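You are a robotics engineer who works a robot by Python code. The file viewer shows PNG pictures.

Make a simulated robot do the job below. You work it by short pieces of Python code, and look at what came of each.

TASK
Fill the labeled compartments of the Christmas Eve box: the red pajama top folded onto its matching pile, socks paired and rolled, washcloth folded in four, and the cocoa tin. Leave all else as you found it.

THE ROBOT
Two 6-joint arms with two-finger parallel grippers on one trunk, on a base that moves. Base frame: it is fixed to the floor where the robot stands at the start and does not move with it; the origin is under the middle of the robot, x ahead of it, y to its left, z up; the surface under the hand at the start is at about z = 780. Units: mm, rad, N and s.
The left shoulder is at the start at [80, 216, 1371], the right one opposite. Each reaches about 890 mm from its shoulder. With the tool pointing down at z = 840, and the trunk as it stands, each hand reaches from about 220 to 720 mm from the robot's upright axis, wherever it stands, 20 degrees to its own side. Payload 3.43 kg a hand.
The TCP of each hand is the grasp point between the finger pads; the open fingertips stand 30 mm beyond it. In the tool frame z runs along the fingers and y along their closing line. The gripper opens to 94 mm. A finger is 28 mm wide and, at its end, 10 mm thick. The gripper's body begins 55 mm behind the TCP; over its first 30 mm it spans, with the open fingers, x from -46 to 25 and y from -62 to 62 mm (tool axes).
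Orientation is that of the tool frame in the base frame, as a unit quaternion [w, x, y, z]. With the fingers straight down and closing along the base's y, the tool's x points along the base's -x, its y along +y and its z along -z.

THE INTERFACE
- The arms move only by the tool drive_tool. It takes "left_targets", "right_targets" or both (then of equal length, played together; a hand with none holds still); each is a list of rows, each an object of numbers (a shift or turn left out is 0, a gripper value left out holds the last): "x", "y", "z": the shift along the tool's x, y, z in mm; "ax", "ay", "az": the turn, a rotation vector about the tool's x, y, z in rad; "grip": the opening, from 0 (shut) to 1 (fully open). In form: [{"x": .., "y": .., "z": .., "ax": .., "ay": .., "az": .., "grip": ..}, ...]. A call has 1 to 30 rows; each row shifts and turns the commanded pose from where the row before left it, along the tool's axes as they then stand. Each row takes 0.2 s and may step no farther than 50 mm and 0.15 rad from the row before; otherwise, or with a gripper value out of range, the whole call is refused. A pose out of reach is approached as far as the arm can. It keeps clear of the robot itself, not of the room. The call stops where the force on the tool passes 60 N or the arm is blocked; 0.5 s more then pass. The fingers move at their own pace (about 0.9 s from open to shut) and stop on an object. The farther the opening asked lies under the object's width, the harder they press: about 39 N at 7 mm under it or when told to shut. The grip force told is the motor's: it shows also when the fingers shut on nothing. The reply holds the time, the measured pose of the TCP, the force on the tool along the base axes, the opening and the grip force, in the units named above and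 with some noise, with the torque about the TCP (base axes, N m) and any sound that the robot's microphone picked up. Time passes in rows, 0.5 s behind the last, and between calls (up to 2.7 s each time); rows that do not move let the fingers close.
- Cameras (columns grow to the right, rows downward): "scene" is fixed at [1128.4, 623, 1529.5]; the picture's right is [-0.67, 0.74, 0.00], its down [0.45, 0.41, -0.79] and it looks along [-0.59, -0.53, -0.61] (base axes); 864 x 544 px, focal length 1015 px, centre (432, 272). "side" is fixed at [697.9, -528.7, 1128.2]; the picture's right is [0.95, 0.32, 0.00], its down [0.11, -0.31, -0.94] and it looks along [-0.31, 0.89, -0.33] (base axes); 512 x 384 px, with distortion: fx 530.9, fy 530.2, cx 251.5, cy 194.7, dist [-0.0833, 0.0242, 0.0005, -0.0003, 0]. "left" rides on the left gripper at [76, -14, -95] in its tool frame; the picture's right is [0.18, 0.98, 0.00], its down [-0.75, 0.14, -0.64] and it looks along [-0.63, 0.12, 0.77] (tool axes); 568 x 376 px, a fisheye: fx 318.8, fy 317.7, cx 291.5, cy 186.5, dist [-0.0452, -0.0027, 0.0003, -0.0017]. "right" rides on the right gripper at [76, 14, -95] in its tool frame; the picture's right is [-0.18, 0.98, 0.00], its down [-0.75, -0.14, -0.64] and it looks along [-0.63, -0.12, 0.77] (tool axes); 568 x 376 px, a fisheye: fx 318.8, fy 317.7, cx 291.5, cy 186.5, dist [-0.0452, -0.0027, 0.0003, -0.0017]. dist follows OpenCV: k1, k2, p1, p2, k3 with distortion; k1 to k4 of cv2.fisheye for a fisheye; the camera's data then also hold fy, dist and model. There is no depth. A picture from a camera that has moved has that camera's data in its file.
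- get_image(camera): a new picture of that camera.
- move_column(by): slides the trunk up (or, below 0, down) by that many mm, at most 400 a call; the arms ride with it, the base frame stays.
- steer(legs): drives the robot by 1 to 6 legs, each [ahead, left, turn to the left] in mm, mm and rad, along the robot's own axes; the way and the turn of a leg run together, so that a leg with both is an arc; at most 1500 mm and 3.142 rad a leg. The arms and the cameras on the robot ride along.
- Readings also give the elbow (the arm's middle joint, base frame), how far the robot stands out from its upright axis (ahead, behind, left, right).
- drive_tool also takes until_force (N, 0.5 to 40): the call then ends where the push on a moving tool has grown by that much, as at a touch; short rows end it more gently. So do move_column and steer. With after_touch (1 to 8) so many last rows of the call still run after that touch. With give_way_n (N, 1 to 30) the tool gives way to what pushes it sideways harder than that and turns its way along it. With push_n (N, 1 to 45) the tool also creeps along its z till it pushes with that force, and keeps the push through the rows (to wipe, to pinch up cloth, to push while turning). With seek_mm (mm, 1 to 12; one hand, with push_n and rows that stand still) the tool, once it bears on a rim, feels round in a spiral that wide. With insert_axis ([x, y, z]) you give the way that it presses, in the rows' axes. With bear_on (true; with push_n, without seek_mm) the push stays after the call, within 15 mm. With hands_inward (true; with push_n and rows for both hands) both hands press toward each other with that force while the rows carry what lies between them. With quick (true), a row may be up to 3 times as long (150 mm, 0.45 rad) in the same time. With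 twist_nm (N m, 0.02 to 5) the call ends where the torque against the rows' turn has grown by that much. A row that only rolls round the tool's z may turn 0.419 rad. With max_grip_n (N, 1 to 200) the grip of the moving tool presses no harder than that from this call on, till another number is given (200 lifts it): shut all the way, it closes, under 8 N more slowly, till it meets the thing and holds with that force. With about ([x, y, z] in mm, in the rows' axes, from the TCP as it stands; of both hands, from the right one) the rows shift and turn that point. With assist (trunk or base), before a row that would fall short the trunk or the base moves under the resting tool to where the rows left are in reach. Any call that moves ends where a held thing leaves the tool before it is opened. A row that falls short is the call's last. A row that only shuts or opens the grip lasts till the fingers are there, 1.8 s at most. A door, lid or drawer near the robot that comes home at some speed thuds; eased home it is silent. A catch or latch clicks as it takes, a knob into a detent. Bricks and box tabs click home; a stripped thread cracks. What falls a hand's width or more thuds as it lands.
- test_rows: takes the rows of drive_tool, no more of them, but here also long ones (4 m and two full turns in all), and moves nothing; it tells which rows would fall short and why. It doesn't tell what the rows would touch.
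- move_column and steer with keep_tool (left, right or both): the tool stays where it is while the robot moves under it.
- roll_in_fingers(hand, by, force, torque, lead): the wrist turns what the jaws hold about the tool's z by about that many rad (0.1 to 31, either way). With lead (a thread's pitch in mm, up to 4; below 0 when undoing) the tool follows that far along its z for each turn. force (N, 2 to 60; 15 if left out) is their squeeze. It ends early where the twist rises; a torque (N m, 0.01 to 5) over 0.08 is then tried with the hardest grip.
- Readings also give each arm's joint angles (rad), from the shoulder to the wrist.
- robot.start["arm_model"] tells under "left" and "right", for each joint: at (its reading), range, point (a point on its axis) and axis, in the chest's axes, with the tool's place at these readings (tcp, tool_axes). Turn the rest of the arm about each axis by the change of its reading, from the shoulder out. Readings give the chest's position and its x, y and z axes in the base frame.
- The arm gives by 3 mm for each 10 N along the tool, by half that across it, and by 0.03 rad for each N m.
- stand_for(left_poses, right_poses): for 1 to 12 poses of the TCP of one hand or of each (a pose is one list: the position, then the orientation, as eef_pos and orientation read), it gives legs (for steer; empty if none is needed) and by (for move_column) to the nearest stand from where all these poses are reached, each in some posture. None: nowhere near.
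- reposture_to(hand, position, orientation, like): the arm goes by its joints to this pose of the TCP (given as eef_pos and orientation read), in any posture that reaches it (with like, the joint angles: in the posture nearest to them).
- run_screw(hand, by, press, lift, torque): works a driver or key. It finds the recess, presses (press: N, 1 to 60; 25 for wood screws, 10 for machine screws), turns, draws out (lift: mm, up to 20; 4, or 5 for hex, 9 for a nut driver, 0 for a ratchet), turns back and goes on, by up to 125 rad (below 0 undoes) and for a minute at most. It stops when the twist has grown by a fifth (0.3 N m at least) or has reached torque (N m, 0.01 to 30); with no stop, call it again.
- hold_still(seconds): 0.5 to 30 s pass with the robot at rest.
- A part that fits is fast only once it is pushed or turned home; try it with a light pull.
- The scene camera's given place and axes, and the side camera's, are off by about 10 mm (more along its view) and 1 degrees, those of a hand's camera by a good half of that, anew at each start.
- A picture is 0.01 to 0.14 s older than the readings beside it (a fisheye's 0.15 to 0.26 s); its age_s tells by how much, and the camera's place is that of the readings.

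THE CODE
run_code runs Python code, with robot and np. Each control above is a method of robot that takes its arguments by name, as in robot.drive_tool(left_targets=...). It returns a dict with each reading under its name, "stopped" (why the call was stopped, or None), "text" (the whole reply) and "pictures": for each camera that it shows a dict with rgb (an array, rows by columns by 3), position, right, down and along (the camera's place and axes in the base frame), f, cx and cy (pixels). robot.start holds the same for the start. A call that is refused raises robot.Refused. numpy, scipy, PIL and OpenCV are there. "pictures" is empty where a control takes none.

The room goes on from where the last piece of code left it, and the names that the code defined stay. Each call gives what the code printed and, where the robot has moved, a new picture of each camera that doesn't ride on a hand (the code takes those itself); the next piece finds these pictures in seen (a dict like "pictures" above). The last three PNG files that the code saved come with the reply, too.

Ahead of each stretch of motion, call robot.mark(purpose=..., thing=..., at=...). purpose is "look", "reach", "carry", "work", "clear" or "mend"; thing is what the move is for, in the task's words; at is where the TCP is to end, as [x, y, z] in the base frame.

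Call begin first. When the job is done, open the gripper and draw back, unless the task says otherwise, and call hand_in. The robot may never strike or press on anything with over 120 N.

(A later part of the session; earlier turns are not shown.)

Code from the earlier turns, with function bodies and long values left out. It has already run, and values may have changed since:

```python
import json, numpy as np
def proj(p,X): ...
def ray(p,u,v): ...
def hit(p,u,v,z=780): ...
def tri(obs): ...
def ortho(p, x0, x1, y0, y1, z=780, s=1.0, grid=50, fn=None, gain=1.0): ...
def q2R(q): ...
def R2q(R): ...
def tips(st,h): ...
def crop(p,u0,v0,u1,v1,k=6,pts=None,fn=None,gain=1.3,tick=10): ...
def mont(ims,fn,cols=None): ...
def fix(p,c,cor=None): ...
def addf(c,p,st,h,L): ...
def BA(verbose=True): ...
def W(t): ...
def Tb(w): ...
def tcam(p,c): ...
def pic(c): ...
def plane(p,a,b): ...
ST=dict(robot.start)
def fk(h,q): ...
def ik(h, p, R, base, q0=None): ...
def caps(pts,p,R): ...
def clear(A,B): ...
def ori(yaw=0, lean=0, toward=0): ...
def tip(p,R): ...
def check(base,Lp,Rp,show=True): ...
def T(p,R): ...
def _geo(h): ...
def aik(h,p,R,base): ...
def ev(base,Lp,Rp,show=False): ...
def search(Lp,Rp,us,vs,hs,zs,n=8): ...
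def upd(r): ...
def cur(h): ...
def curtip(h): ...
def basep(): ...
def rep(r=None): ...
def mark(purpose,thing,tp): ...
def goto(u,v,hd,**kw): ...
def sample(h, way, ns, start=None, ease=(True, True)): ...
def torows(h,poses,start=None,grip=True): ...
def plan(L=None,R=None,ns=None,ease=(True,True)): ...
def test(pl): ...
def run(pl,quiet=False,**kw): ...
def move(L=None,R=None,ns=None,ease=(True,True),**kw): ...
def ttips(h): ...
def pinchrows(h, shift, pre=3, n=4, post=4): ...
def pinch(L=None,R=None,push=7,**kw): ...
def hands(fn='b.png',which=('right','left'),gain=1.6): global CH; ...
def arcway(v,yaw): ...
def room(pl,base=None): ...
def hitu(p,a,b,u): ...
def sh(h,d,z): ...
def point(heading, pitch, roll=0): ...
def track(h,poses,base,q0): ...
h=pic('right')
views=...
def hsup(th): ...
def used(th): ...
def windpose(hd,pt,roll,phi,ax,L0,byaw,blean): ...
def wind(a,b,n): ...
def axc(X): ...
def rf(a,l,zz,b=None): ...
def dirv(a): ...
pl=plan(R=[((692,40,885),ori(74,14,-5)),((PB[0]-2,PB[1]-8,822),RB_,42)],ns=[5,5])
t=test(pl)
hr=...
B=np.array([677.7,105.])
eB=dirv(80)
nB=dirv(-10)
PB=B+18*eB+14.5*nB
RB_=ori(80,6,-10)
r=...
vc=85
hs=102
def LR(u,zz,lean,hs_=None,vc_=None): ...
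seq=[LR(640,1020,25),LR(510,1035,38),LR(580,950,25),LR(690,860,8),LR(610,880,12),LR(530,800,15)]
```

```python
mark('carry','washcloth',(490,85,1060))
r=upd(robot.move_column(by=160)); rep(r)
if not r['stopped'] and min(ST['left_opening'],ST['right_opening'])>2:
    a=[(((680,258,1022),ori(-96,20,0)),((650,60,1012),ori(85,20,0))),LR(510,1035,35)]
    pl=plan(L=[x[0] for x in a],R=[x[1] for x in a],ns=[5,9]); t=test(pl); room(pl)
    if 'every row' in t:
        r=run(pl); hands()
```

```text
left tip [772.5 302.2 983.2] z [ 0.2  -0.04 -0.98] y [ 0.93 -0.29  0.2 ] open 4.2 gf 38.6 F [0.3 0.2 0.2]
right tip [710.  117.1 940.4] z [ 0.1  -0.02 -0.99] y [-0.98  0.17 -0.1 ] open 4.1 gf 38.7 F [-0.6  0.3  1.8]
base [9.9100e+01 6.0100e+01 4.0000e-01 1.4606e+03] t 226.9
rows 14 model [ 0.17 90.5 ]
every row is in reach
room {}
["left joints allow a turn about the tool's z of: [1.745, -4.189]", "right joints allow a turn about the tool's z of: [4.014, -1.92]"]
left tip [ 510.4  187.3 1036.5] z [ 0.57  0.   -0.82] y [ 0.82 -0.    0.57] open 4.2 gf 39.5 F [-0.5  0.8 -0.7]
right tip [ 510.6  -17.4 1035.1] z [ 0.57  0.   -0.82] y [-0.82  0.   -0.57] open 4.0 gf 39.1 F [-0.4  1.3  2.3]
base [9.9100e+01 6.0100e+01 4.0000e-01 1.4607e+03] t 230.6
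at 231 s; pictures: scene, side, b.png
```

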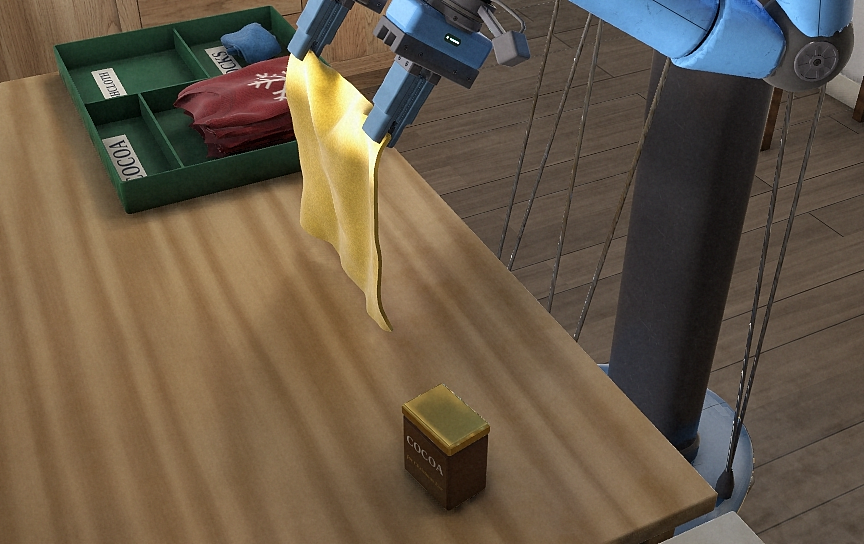

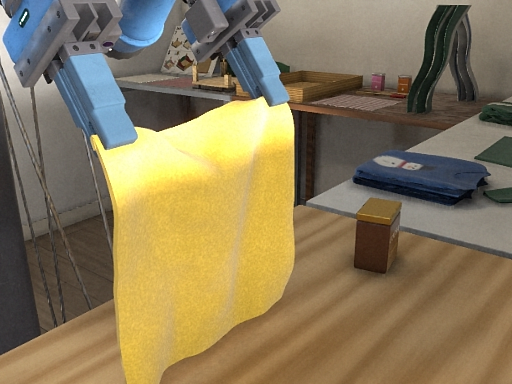

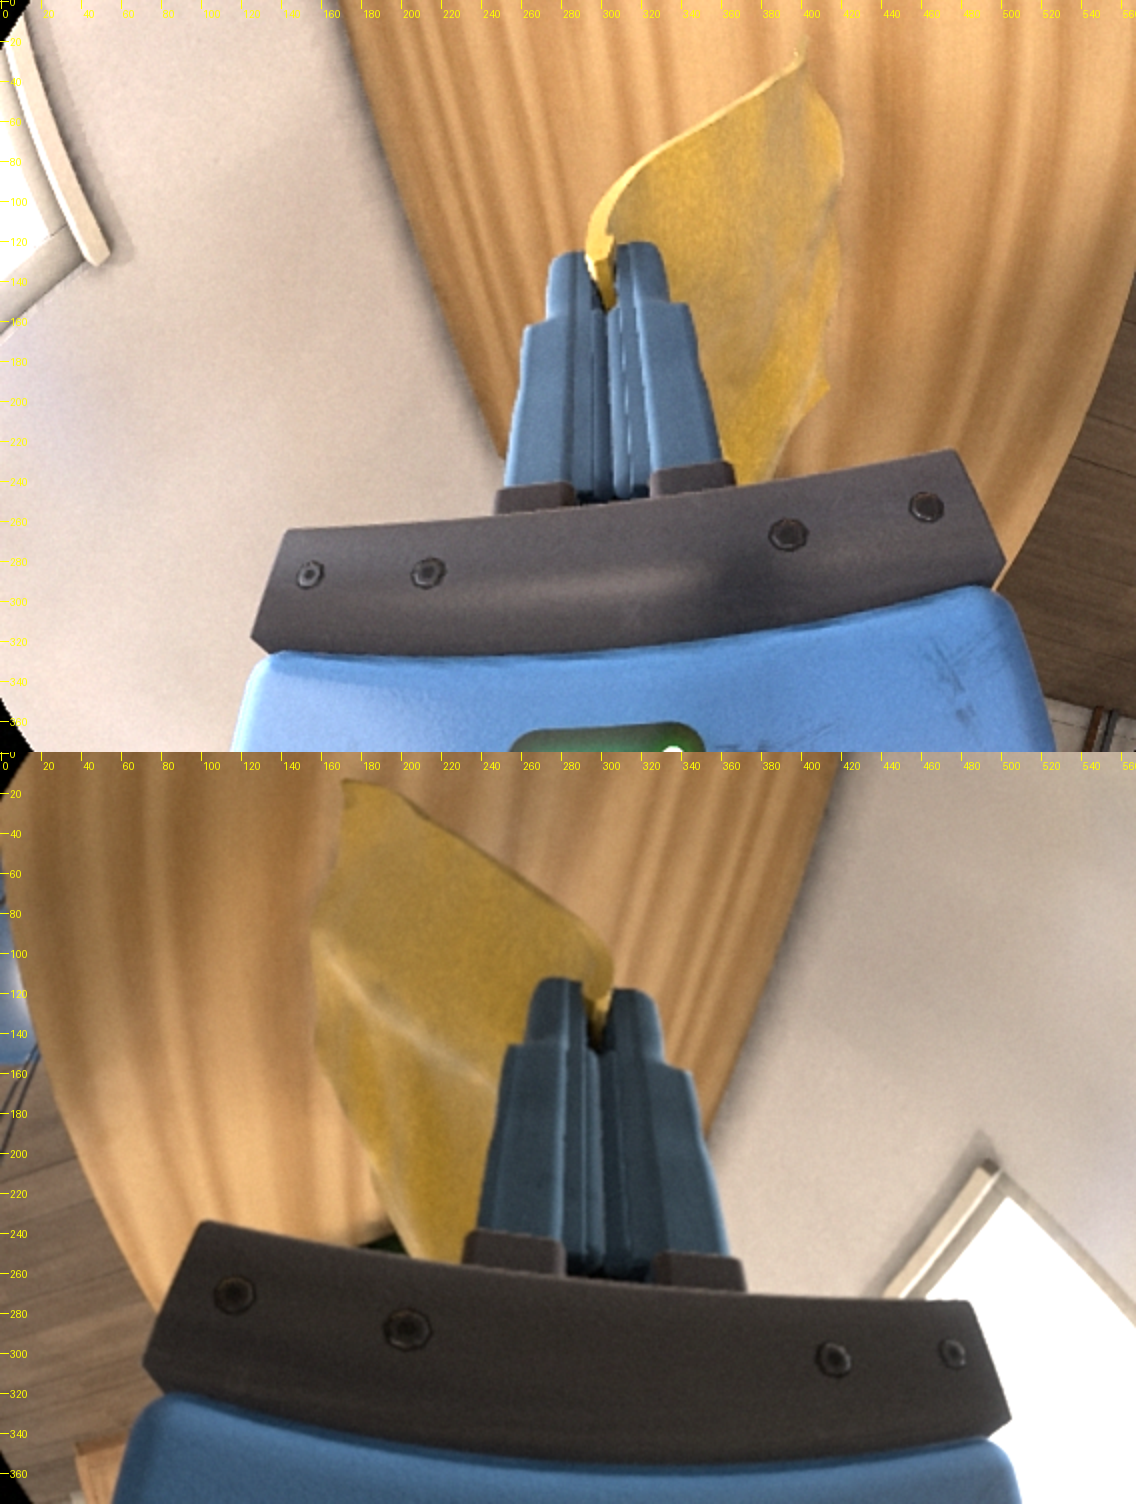

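```python
s=pic('scene'); d=pic('side'); hands('w4.png'); hr=CH['right']; hl=CH['left']
mont([crop(s,270,30,430,350,k=3,tick=10,gain=1.1),crop(d,70,70,330,384,k=3,tick=10,gain=1.0)],'w5.png')
print(tri([(s,391,331),(hl,171,14),(hr,413,192)]))
print(tri([(s,301,228),(hr,399,28)]))
```

```text
(array([514.68700447, 204.86344563, 807.09742518]), [5.490958008681236, 2.1569339753586636, 3.7801802852259705])
(array([530.28487205, -25.58906009, 806.76054928]), [4.928822413753356, 4.928822413753364])
at 233 s; pictures: w4.png, w5.png
```

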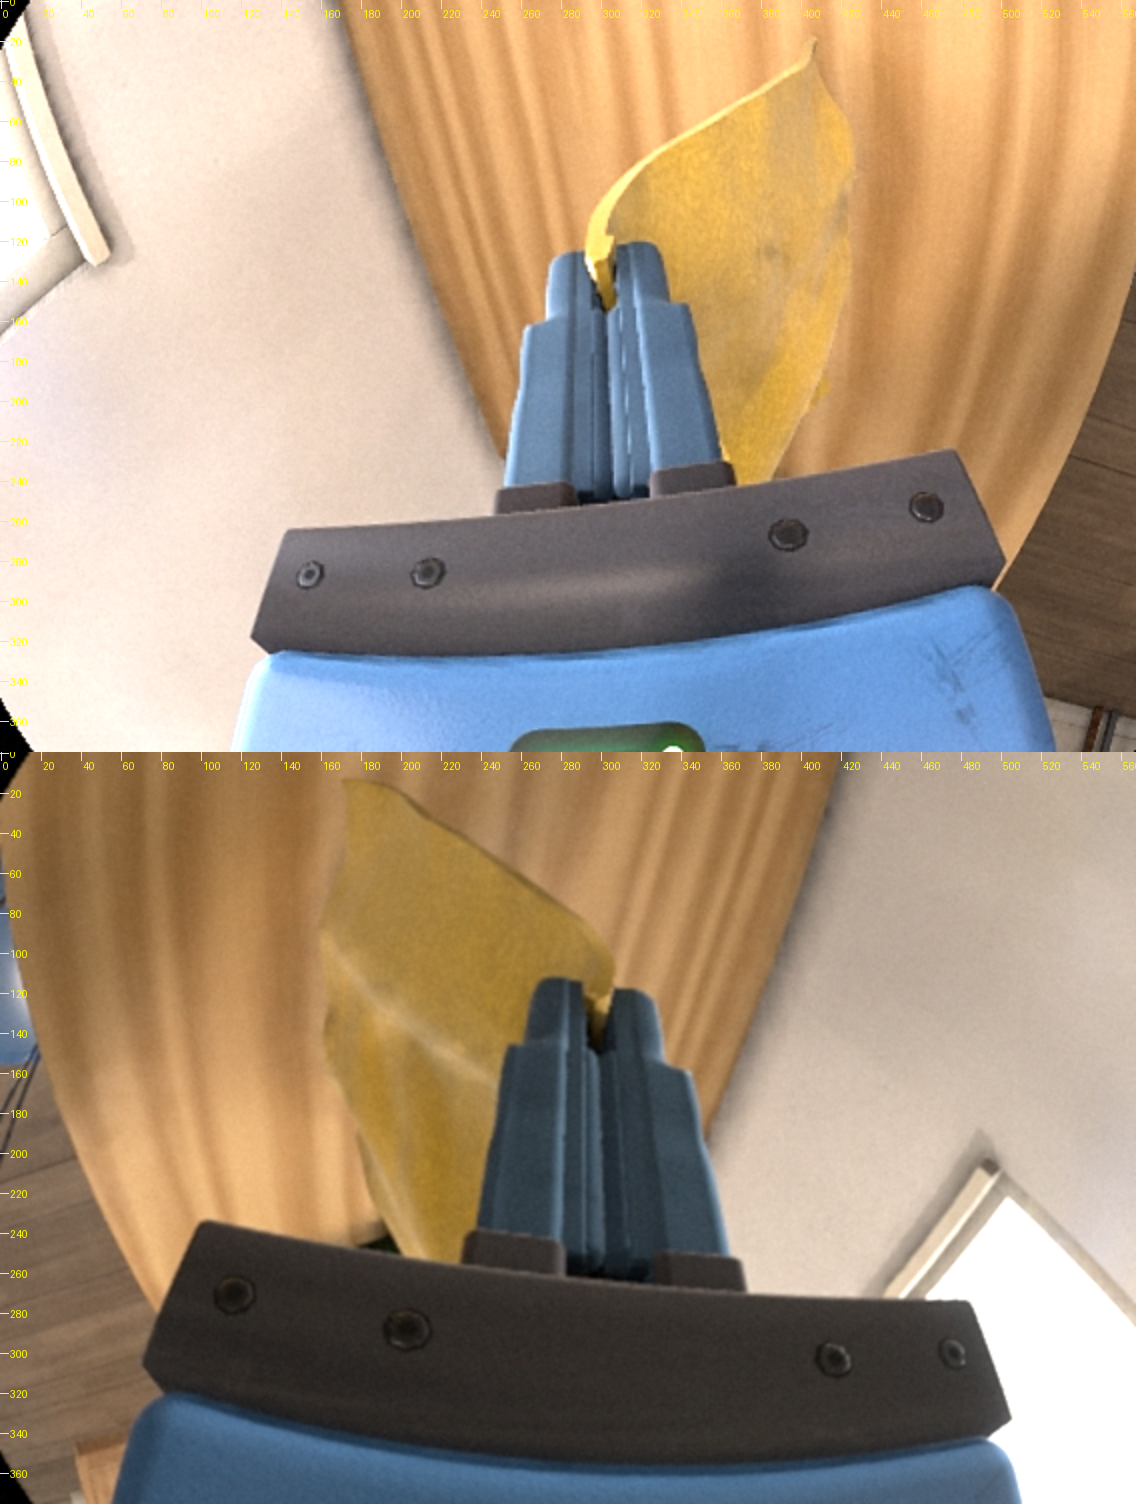

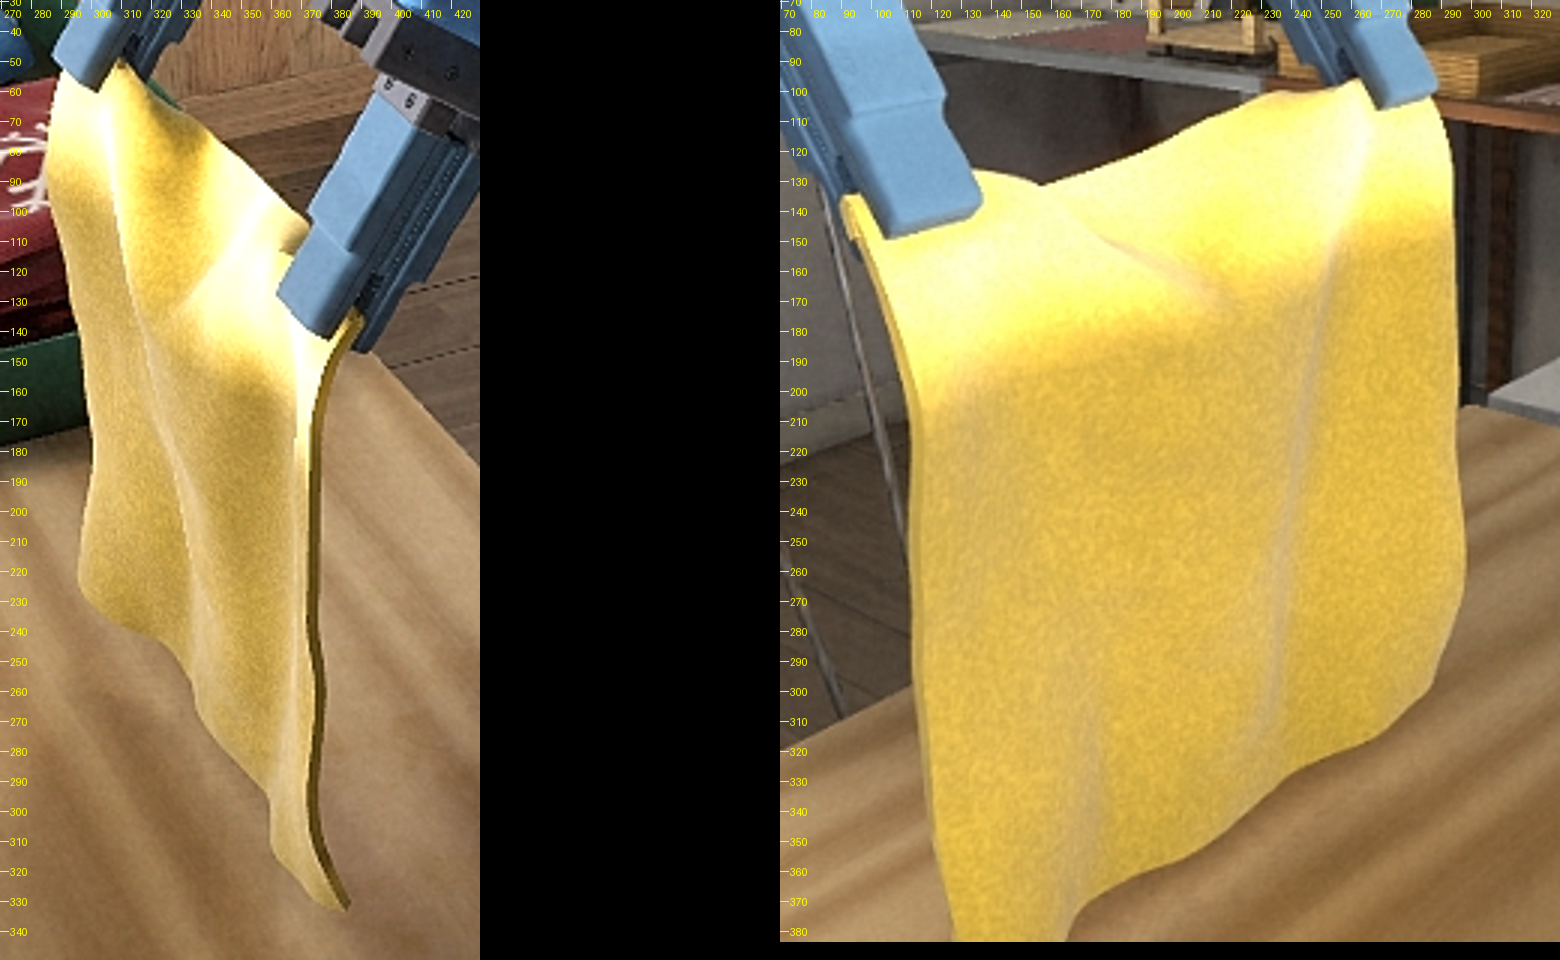

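```python
hs=104.5
mark('work','washcloth',(720,85,880))
a=[LR(545,1000,30),LR(635,922,18),LR(722,852,6)]
pl=plan(L=[x[0] for x in a],R=[x[1] for x in a],ns=[3,5,6]); t=test(pl); room(pl)
if 'every row' in t:
    r=run(pl); views()
    mont([ortho(h,480,780,-90,260,z=785,s=2.4,gain=1.4),ortho(hl,480,780,-90,260,z=785,s=2.4,gain=1.4),ortho(s,480,780,-90,260,z=785,s=2.4,gain=1.4),ortho(d,480,780,-90,260,z=785,s=2.4,gain=1.2)],'w6.png',2)
```

```text
rows 14 model [  0.2 106.4]
every row is in reach
room {}
["left joints allow a turn about the tool's z of: [1.571, -4.363]", "right joints allow a turn about the tool's z of: [4.189, -1.571]"]
left tip [721.4 189.7 852.9] z [ 0.11 -0.   -0.99] y [0.99 0.   0.11] open 4.2 gf 39.1 F [-0.5  0.9  0.7]
right tip [721.9 -19.6 852.5] z [ 0.12  0.   -0.99] y [-0.99 -0.   -0.12] open 4.1 gf 39.3 F [ 0.1 -1.   1.8]
base [9.9100e+01 6.0100e+01 4.0000e-01 1.4607e+03] t 236.8
at 237 s; pictures: scene, side, b.png, w6.png
```

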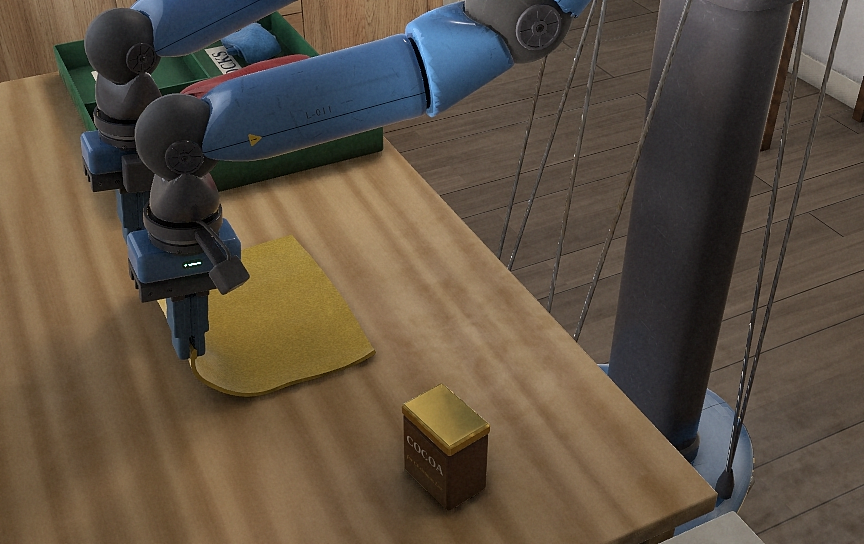

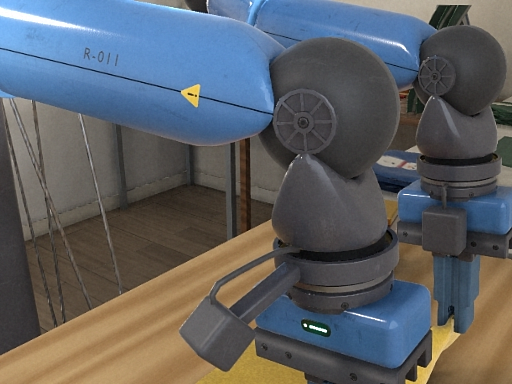

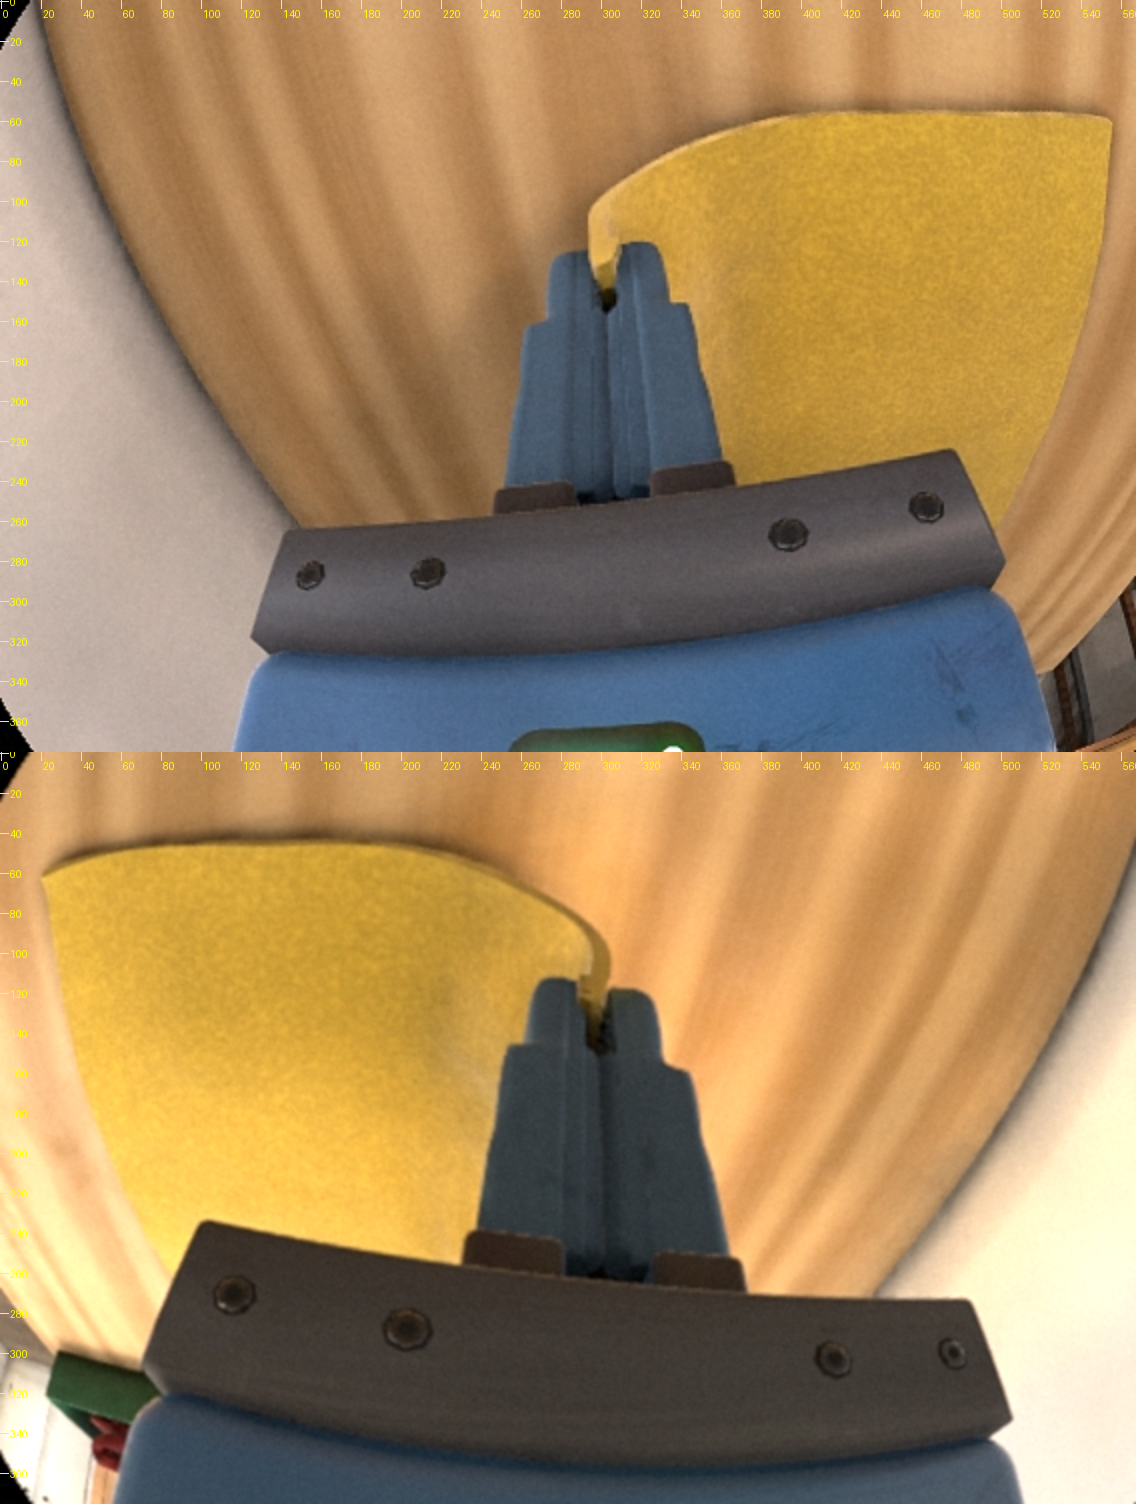

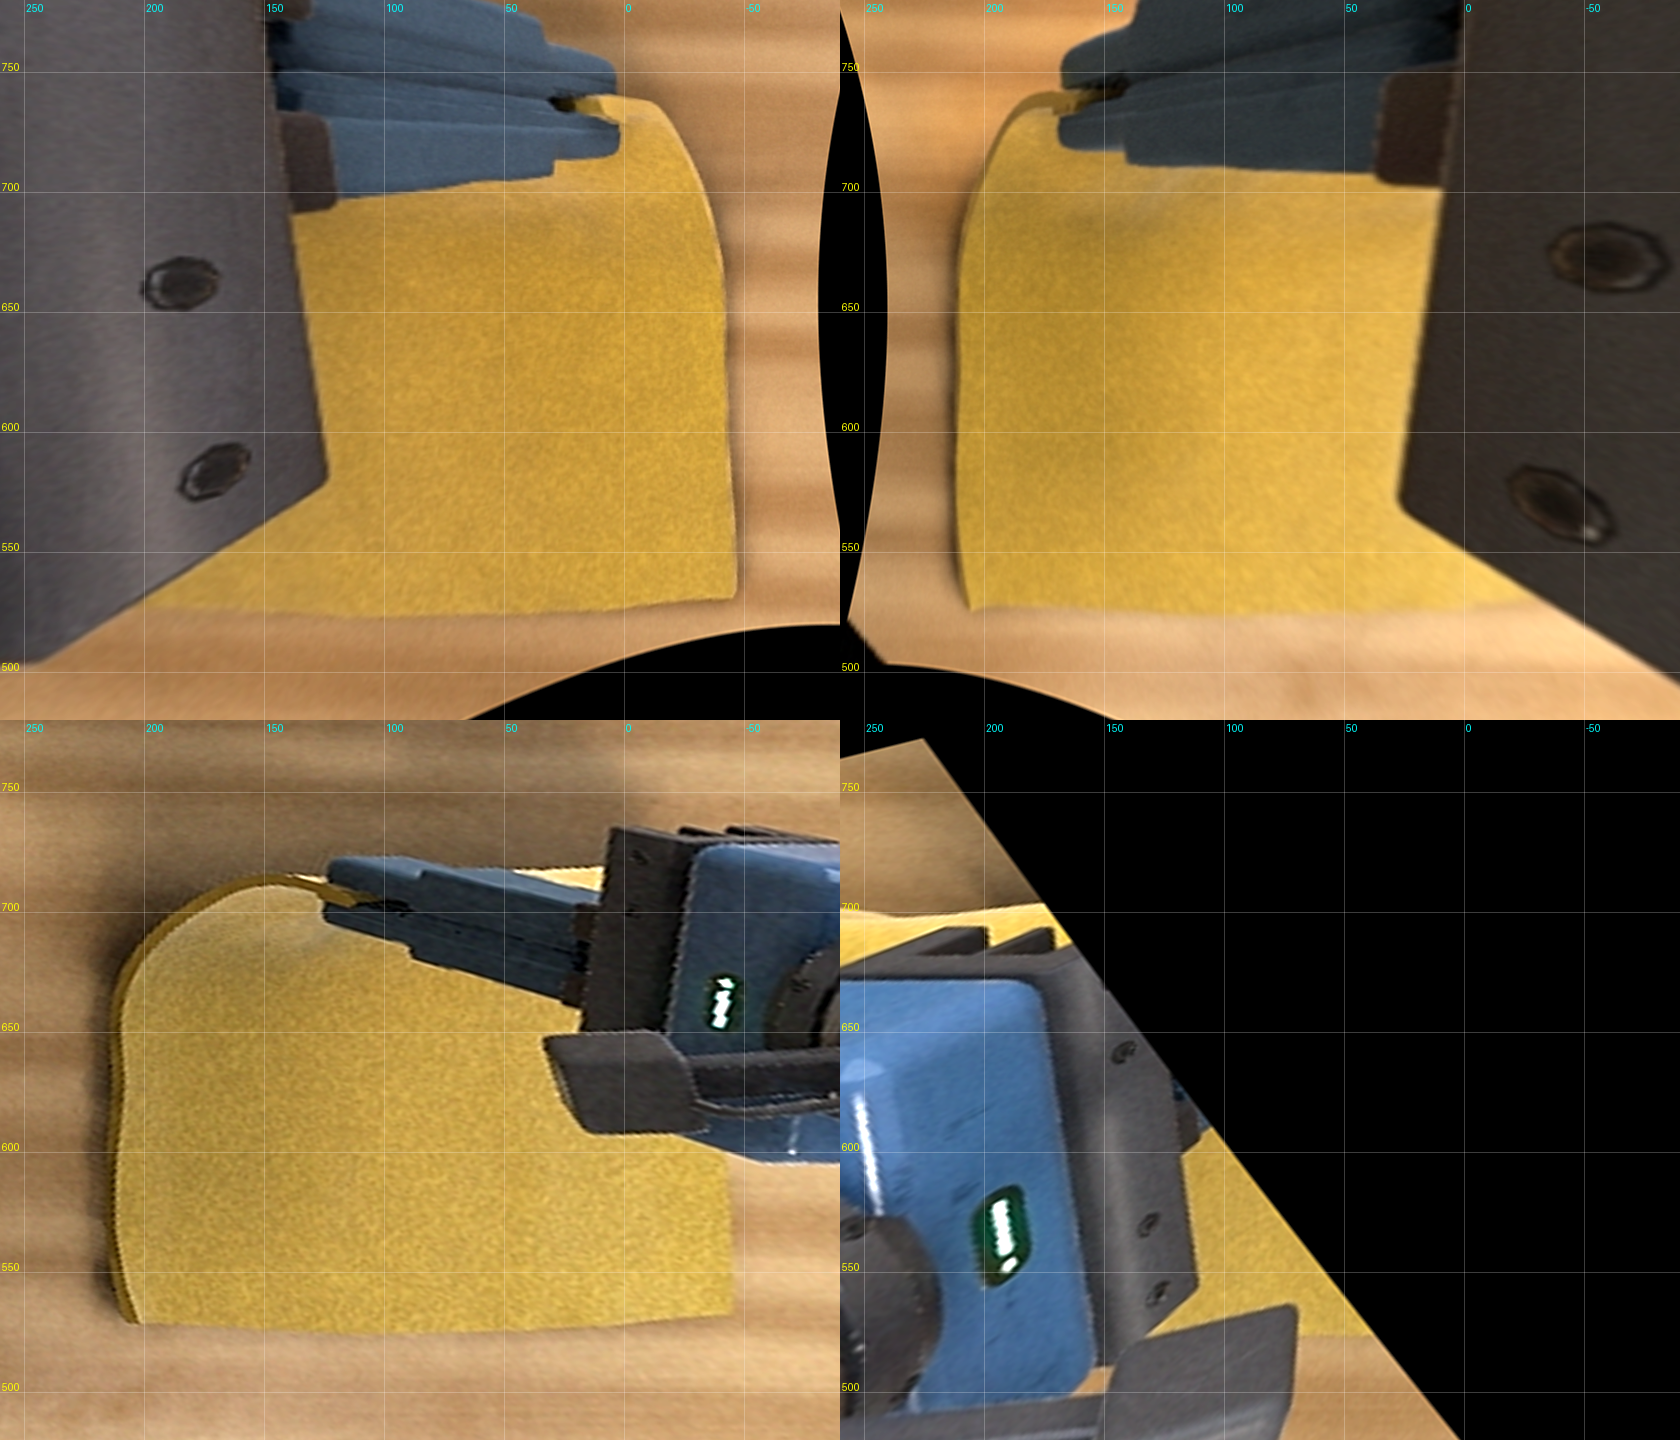

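```python
vc=83.5
mark('work','washcloth',(552,84,826))
a=[LR(680,868,10),LR(620,856,15),LR(572,812,20)]
pl=plan(L=[x[0] for x in a],R=[x[1] for x in a],ns=[3,4,5]); t=test(pl)
if 'every row' in t:
    r=run(pl); views()
    mont([ortho(h,480,720,-90,260,z=787,s=2.4,gain=1.4),ortho(hl,480,720,-90,260,z=787,s=2.4,gain=1.4),crop(s,190,210,400,400,k=4,gain=1.4),crop(d,150,260,430,384,k=3,gain=1.2)],'w7.png',2)
```

```text
rows 12 model [  0.47 109.  ]
every row is in reach
["left joints allow a turn about the tool's z of: [1.745, -4.189]", "right joints allow a turn about the tool's z of: [4.014, -1.745]"]
left tip [571.6 187.6 812.2] z [ 0.34  0.   -0.94] y [ 0.94 -0.01  0.34] open 4.2 gf 39.1 F [-0.2  0.5 -0.6]
right tip [571.6 -20.9 813.8] z [ 0.33 -0.   -0.94] y [-0.94  0.   -0.33] open 4.1 gf 39.1 F [ 0.9 -0.1  2.5]
base [9.9100e+01 6.0100e+01 4.0000e-01 1.4607e+03] t 239.7
at 240 s; pictures: scene, side, b.png, w7.png
```

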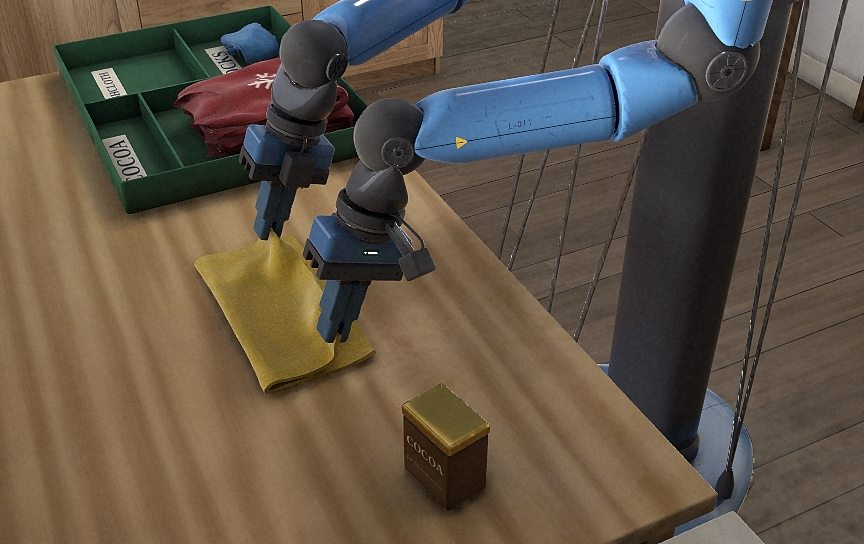

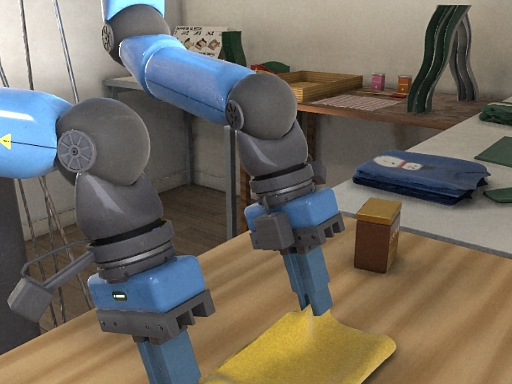

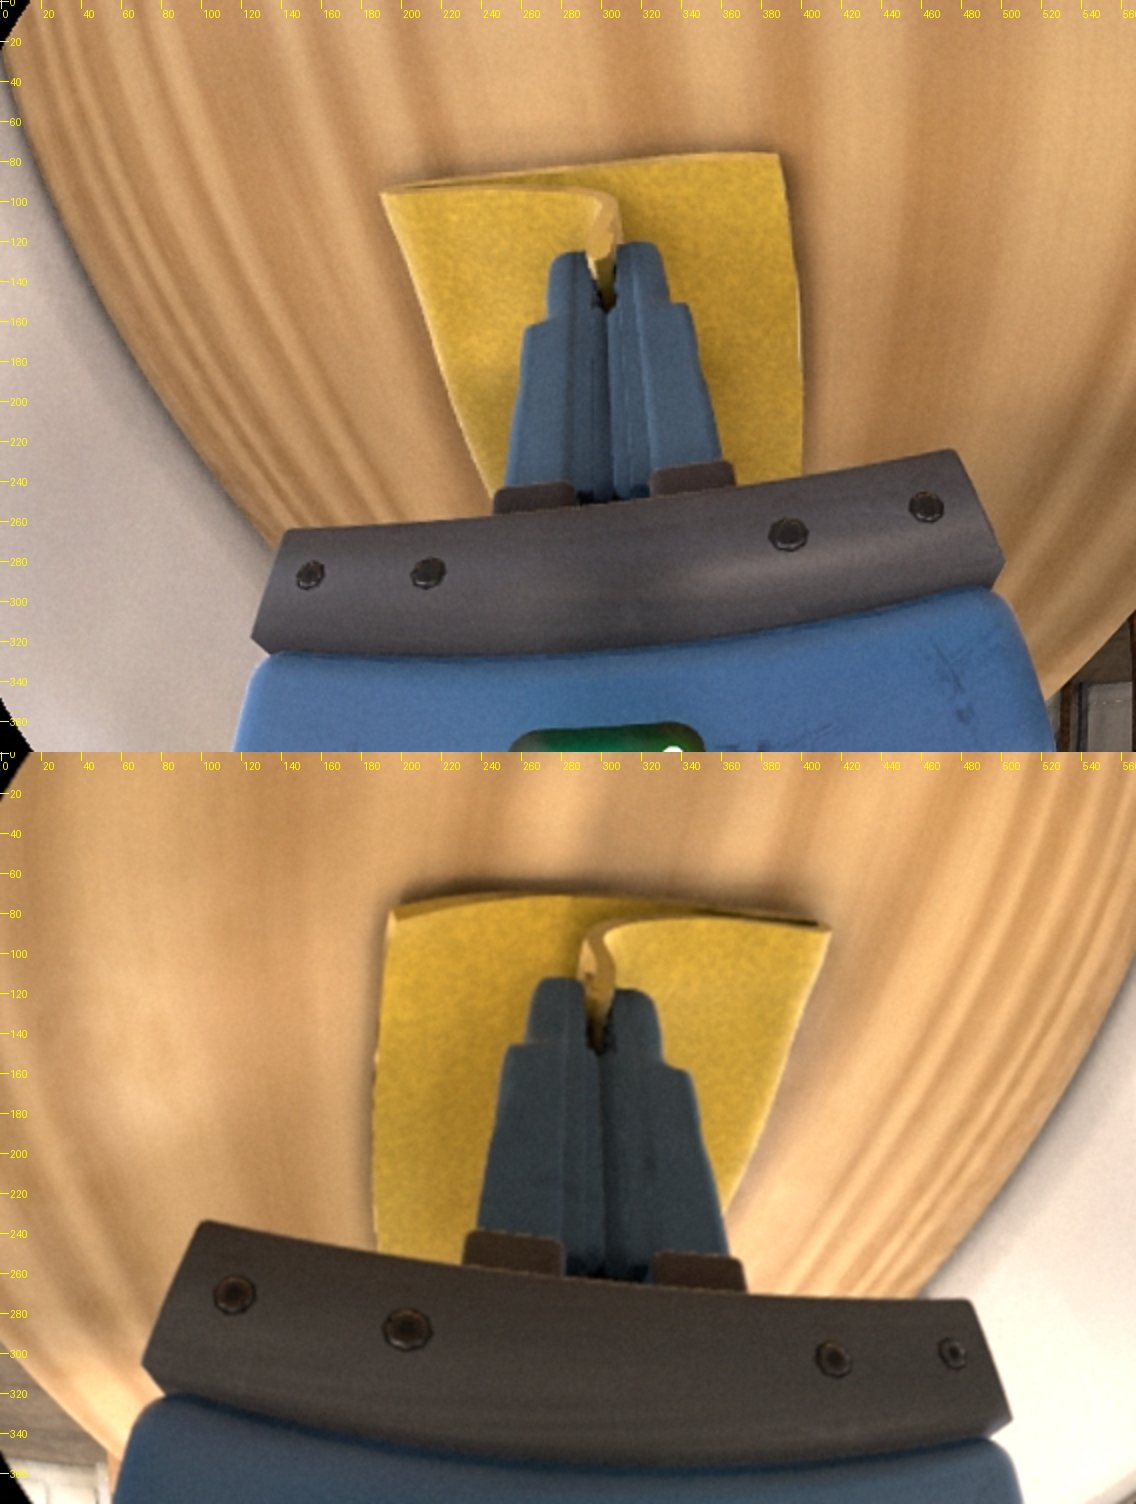

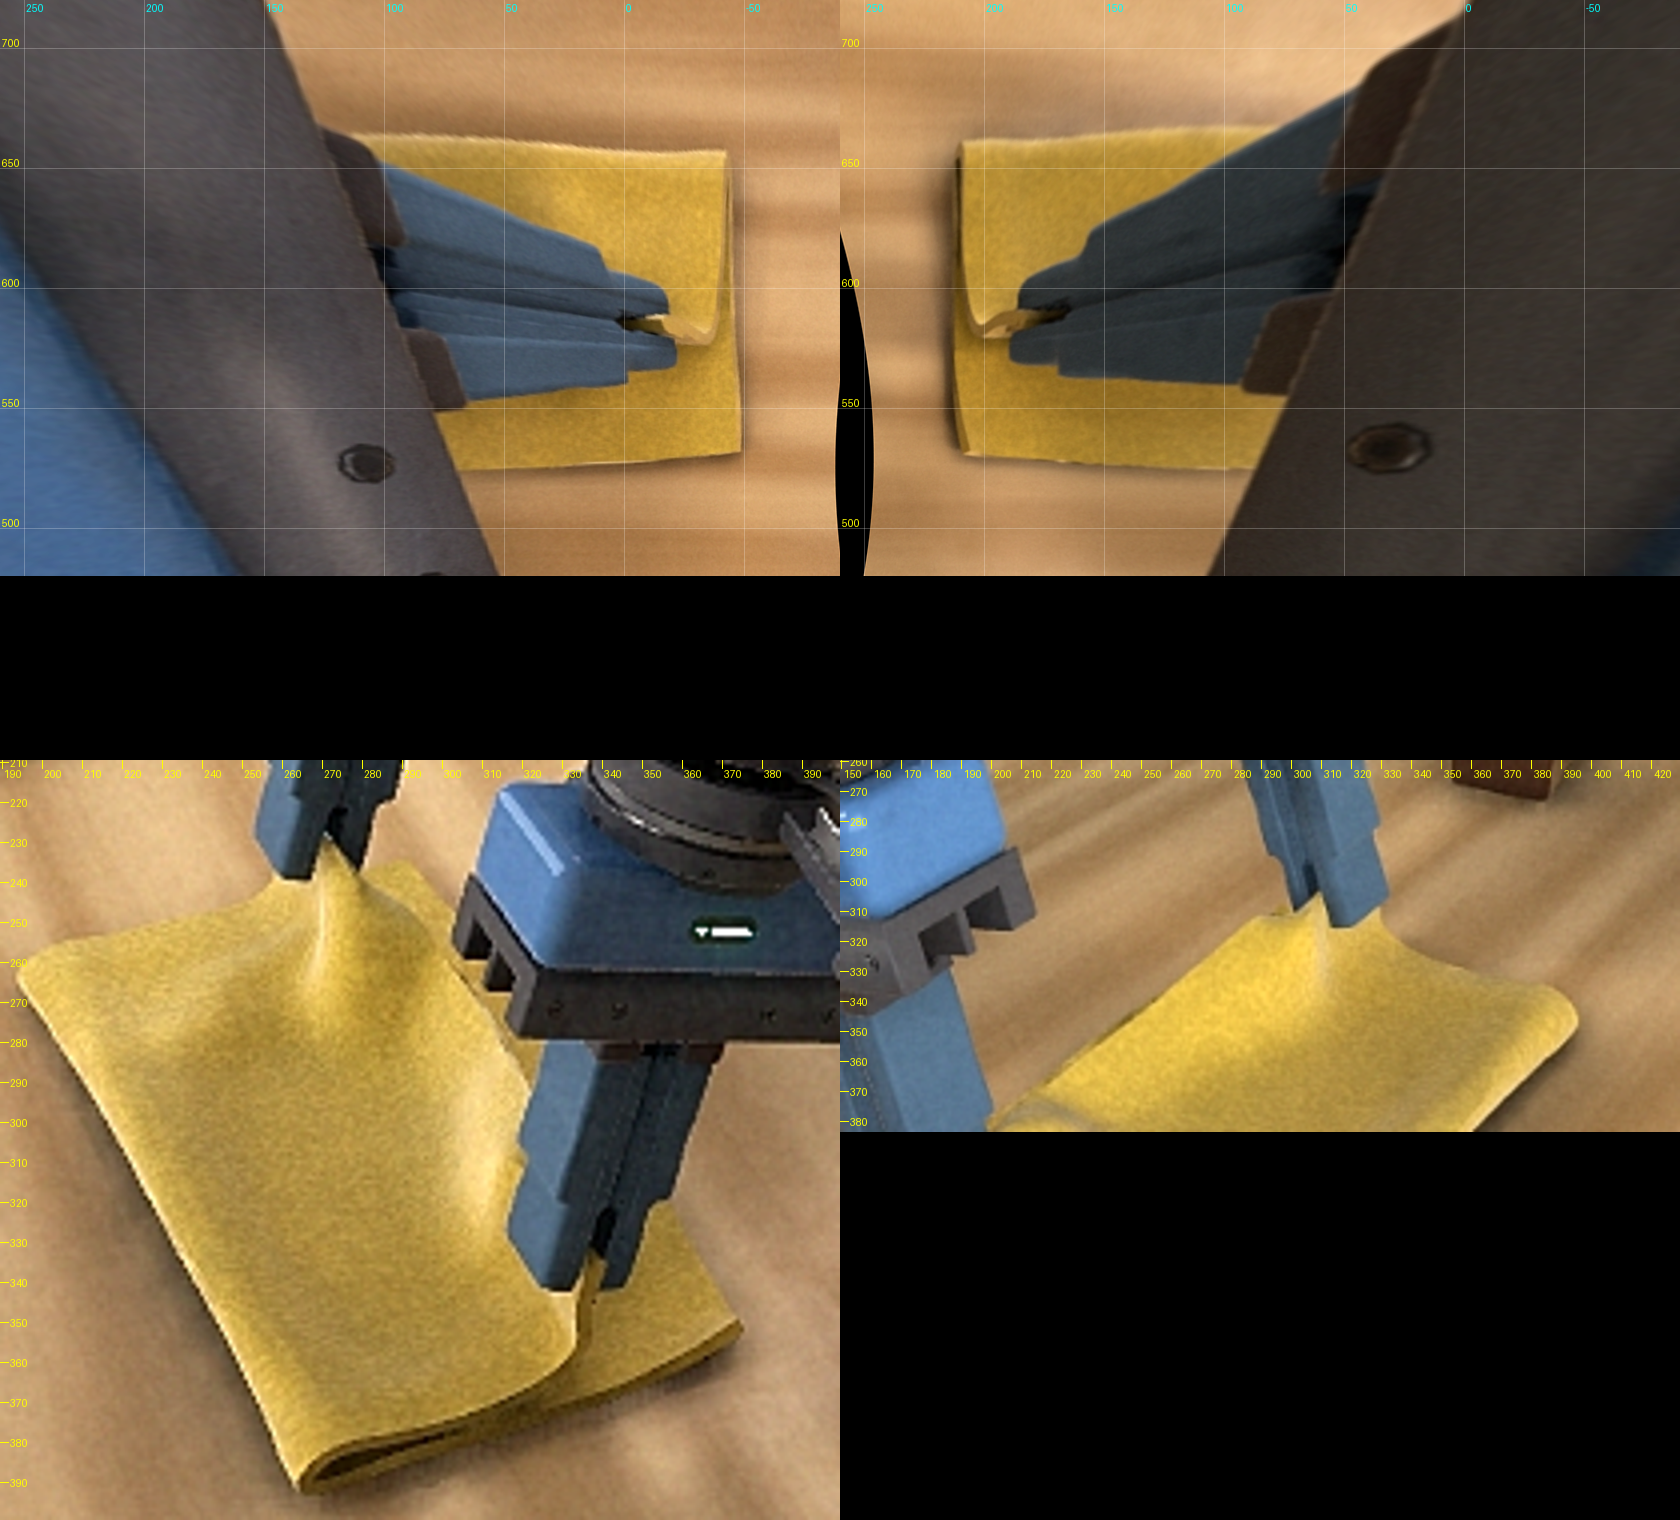

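```python
mark('work','washcloth',(550,84,826))
a=[LR(558,798,17),LR(553,802,17),LR(549,806,17),LR(530,850,15)]
gs=[None,30,40,42]
Lw=[(*x[0],g) for x,g in zip(a,gs)]; Rw=[(*x[1],g) for x,g in zip(a,gs)]
Lw+=[((525,270,915),ori(-45,8,0),70),((535,385,915),ori(11,0,0),94)]
Rw+=[((555,-32,875),ori(48,10,20),44),((588,-36,850),ori(0,10,90),44)]
pl=plan(L=Lw,R=Rw,ns=[3,3,2,3,6,7]); t=test(pl); room(pl)
if 'every row' in t:
    r=run({k:v[:3] for k,v in pl.items()},quiet=True) if False else None
    r=run(pl); views()
    mont([ortho(h,480,720,-90,260,z=789,s=2.4,gain=1.4),ortho(s,480,720,-90,260,z=789,s=2.4,gain=1.4),crop(s,190,210,400,400,k=4,gain=1.4),crop(d,150,260,430,384,k=3,gain=1.2)],'w8.png',2)
```

```text
rows 24 model [  0.17 107.51]
every row is in reach
room {}
["left joints allow a turn about the tool's z of: [2.793, -2.967]", "right joints allow a turn about the tool's z of: [2.793, -3.142]"]
left tip [535.5 385.5 914.3] z [-0. -0. -1.] y [-0.19  0.98 -0.  ] open 94.0 gf 0.0 F [-0.6 -0.5  0.2]
right tip [588.5 -36.  849.4] z [-0.    0.17 -0.98] y [-0.    0.98  0.17] open 43.1 gf 0.1 F [-1.4 -0.1  2. ]
base [9.9100e+01 6.0100e+01 4.0000e-01 1.4607e+03] t 245.2
at 245 s; pictures: scene, side, b.png, w8.png
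```

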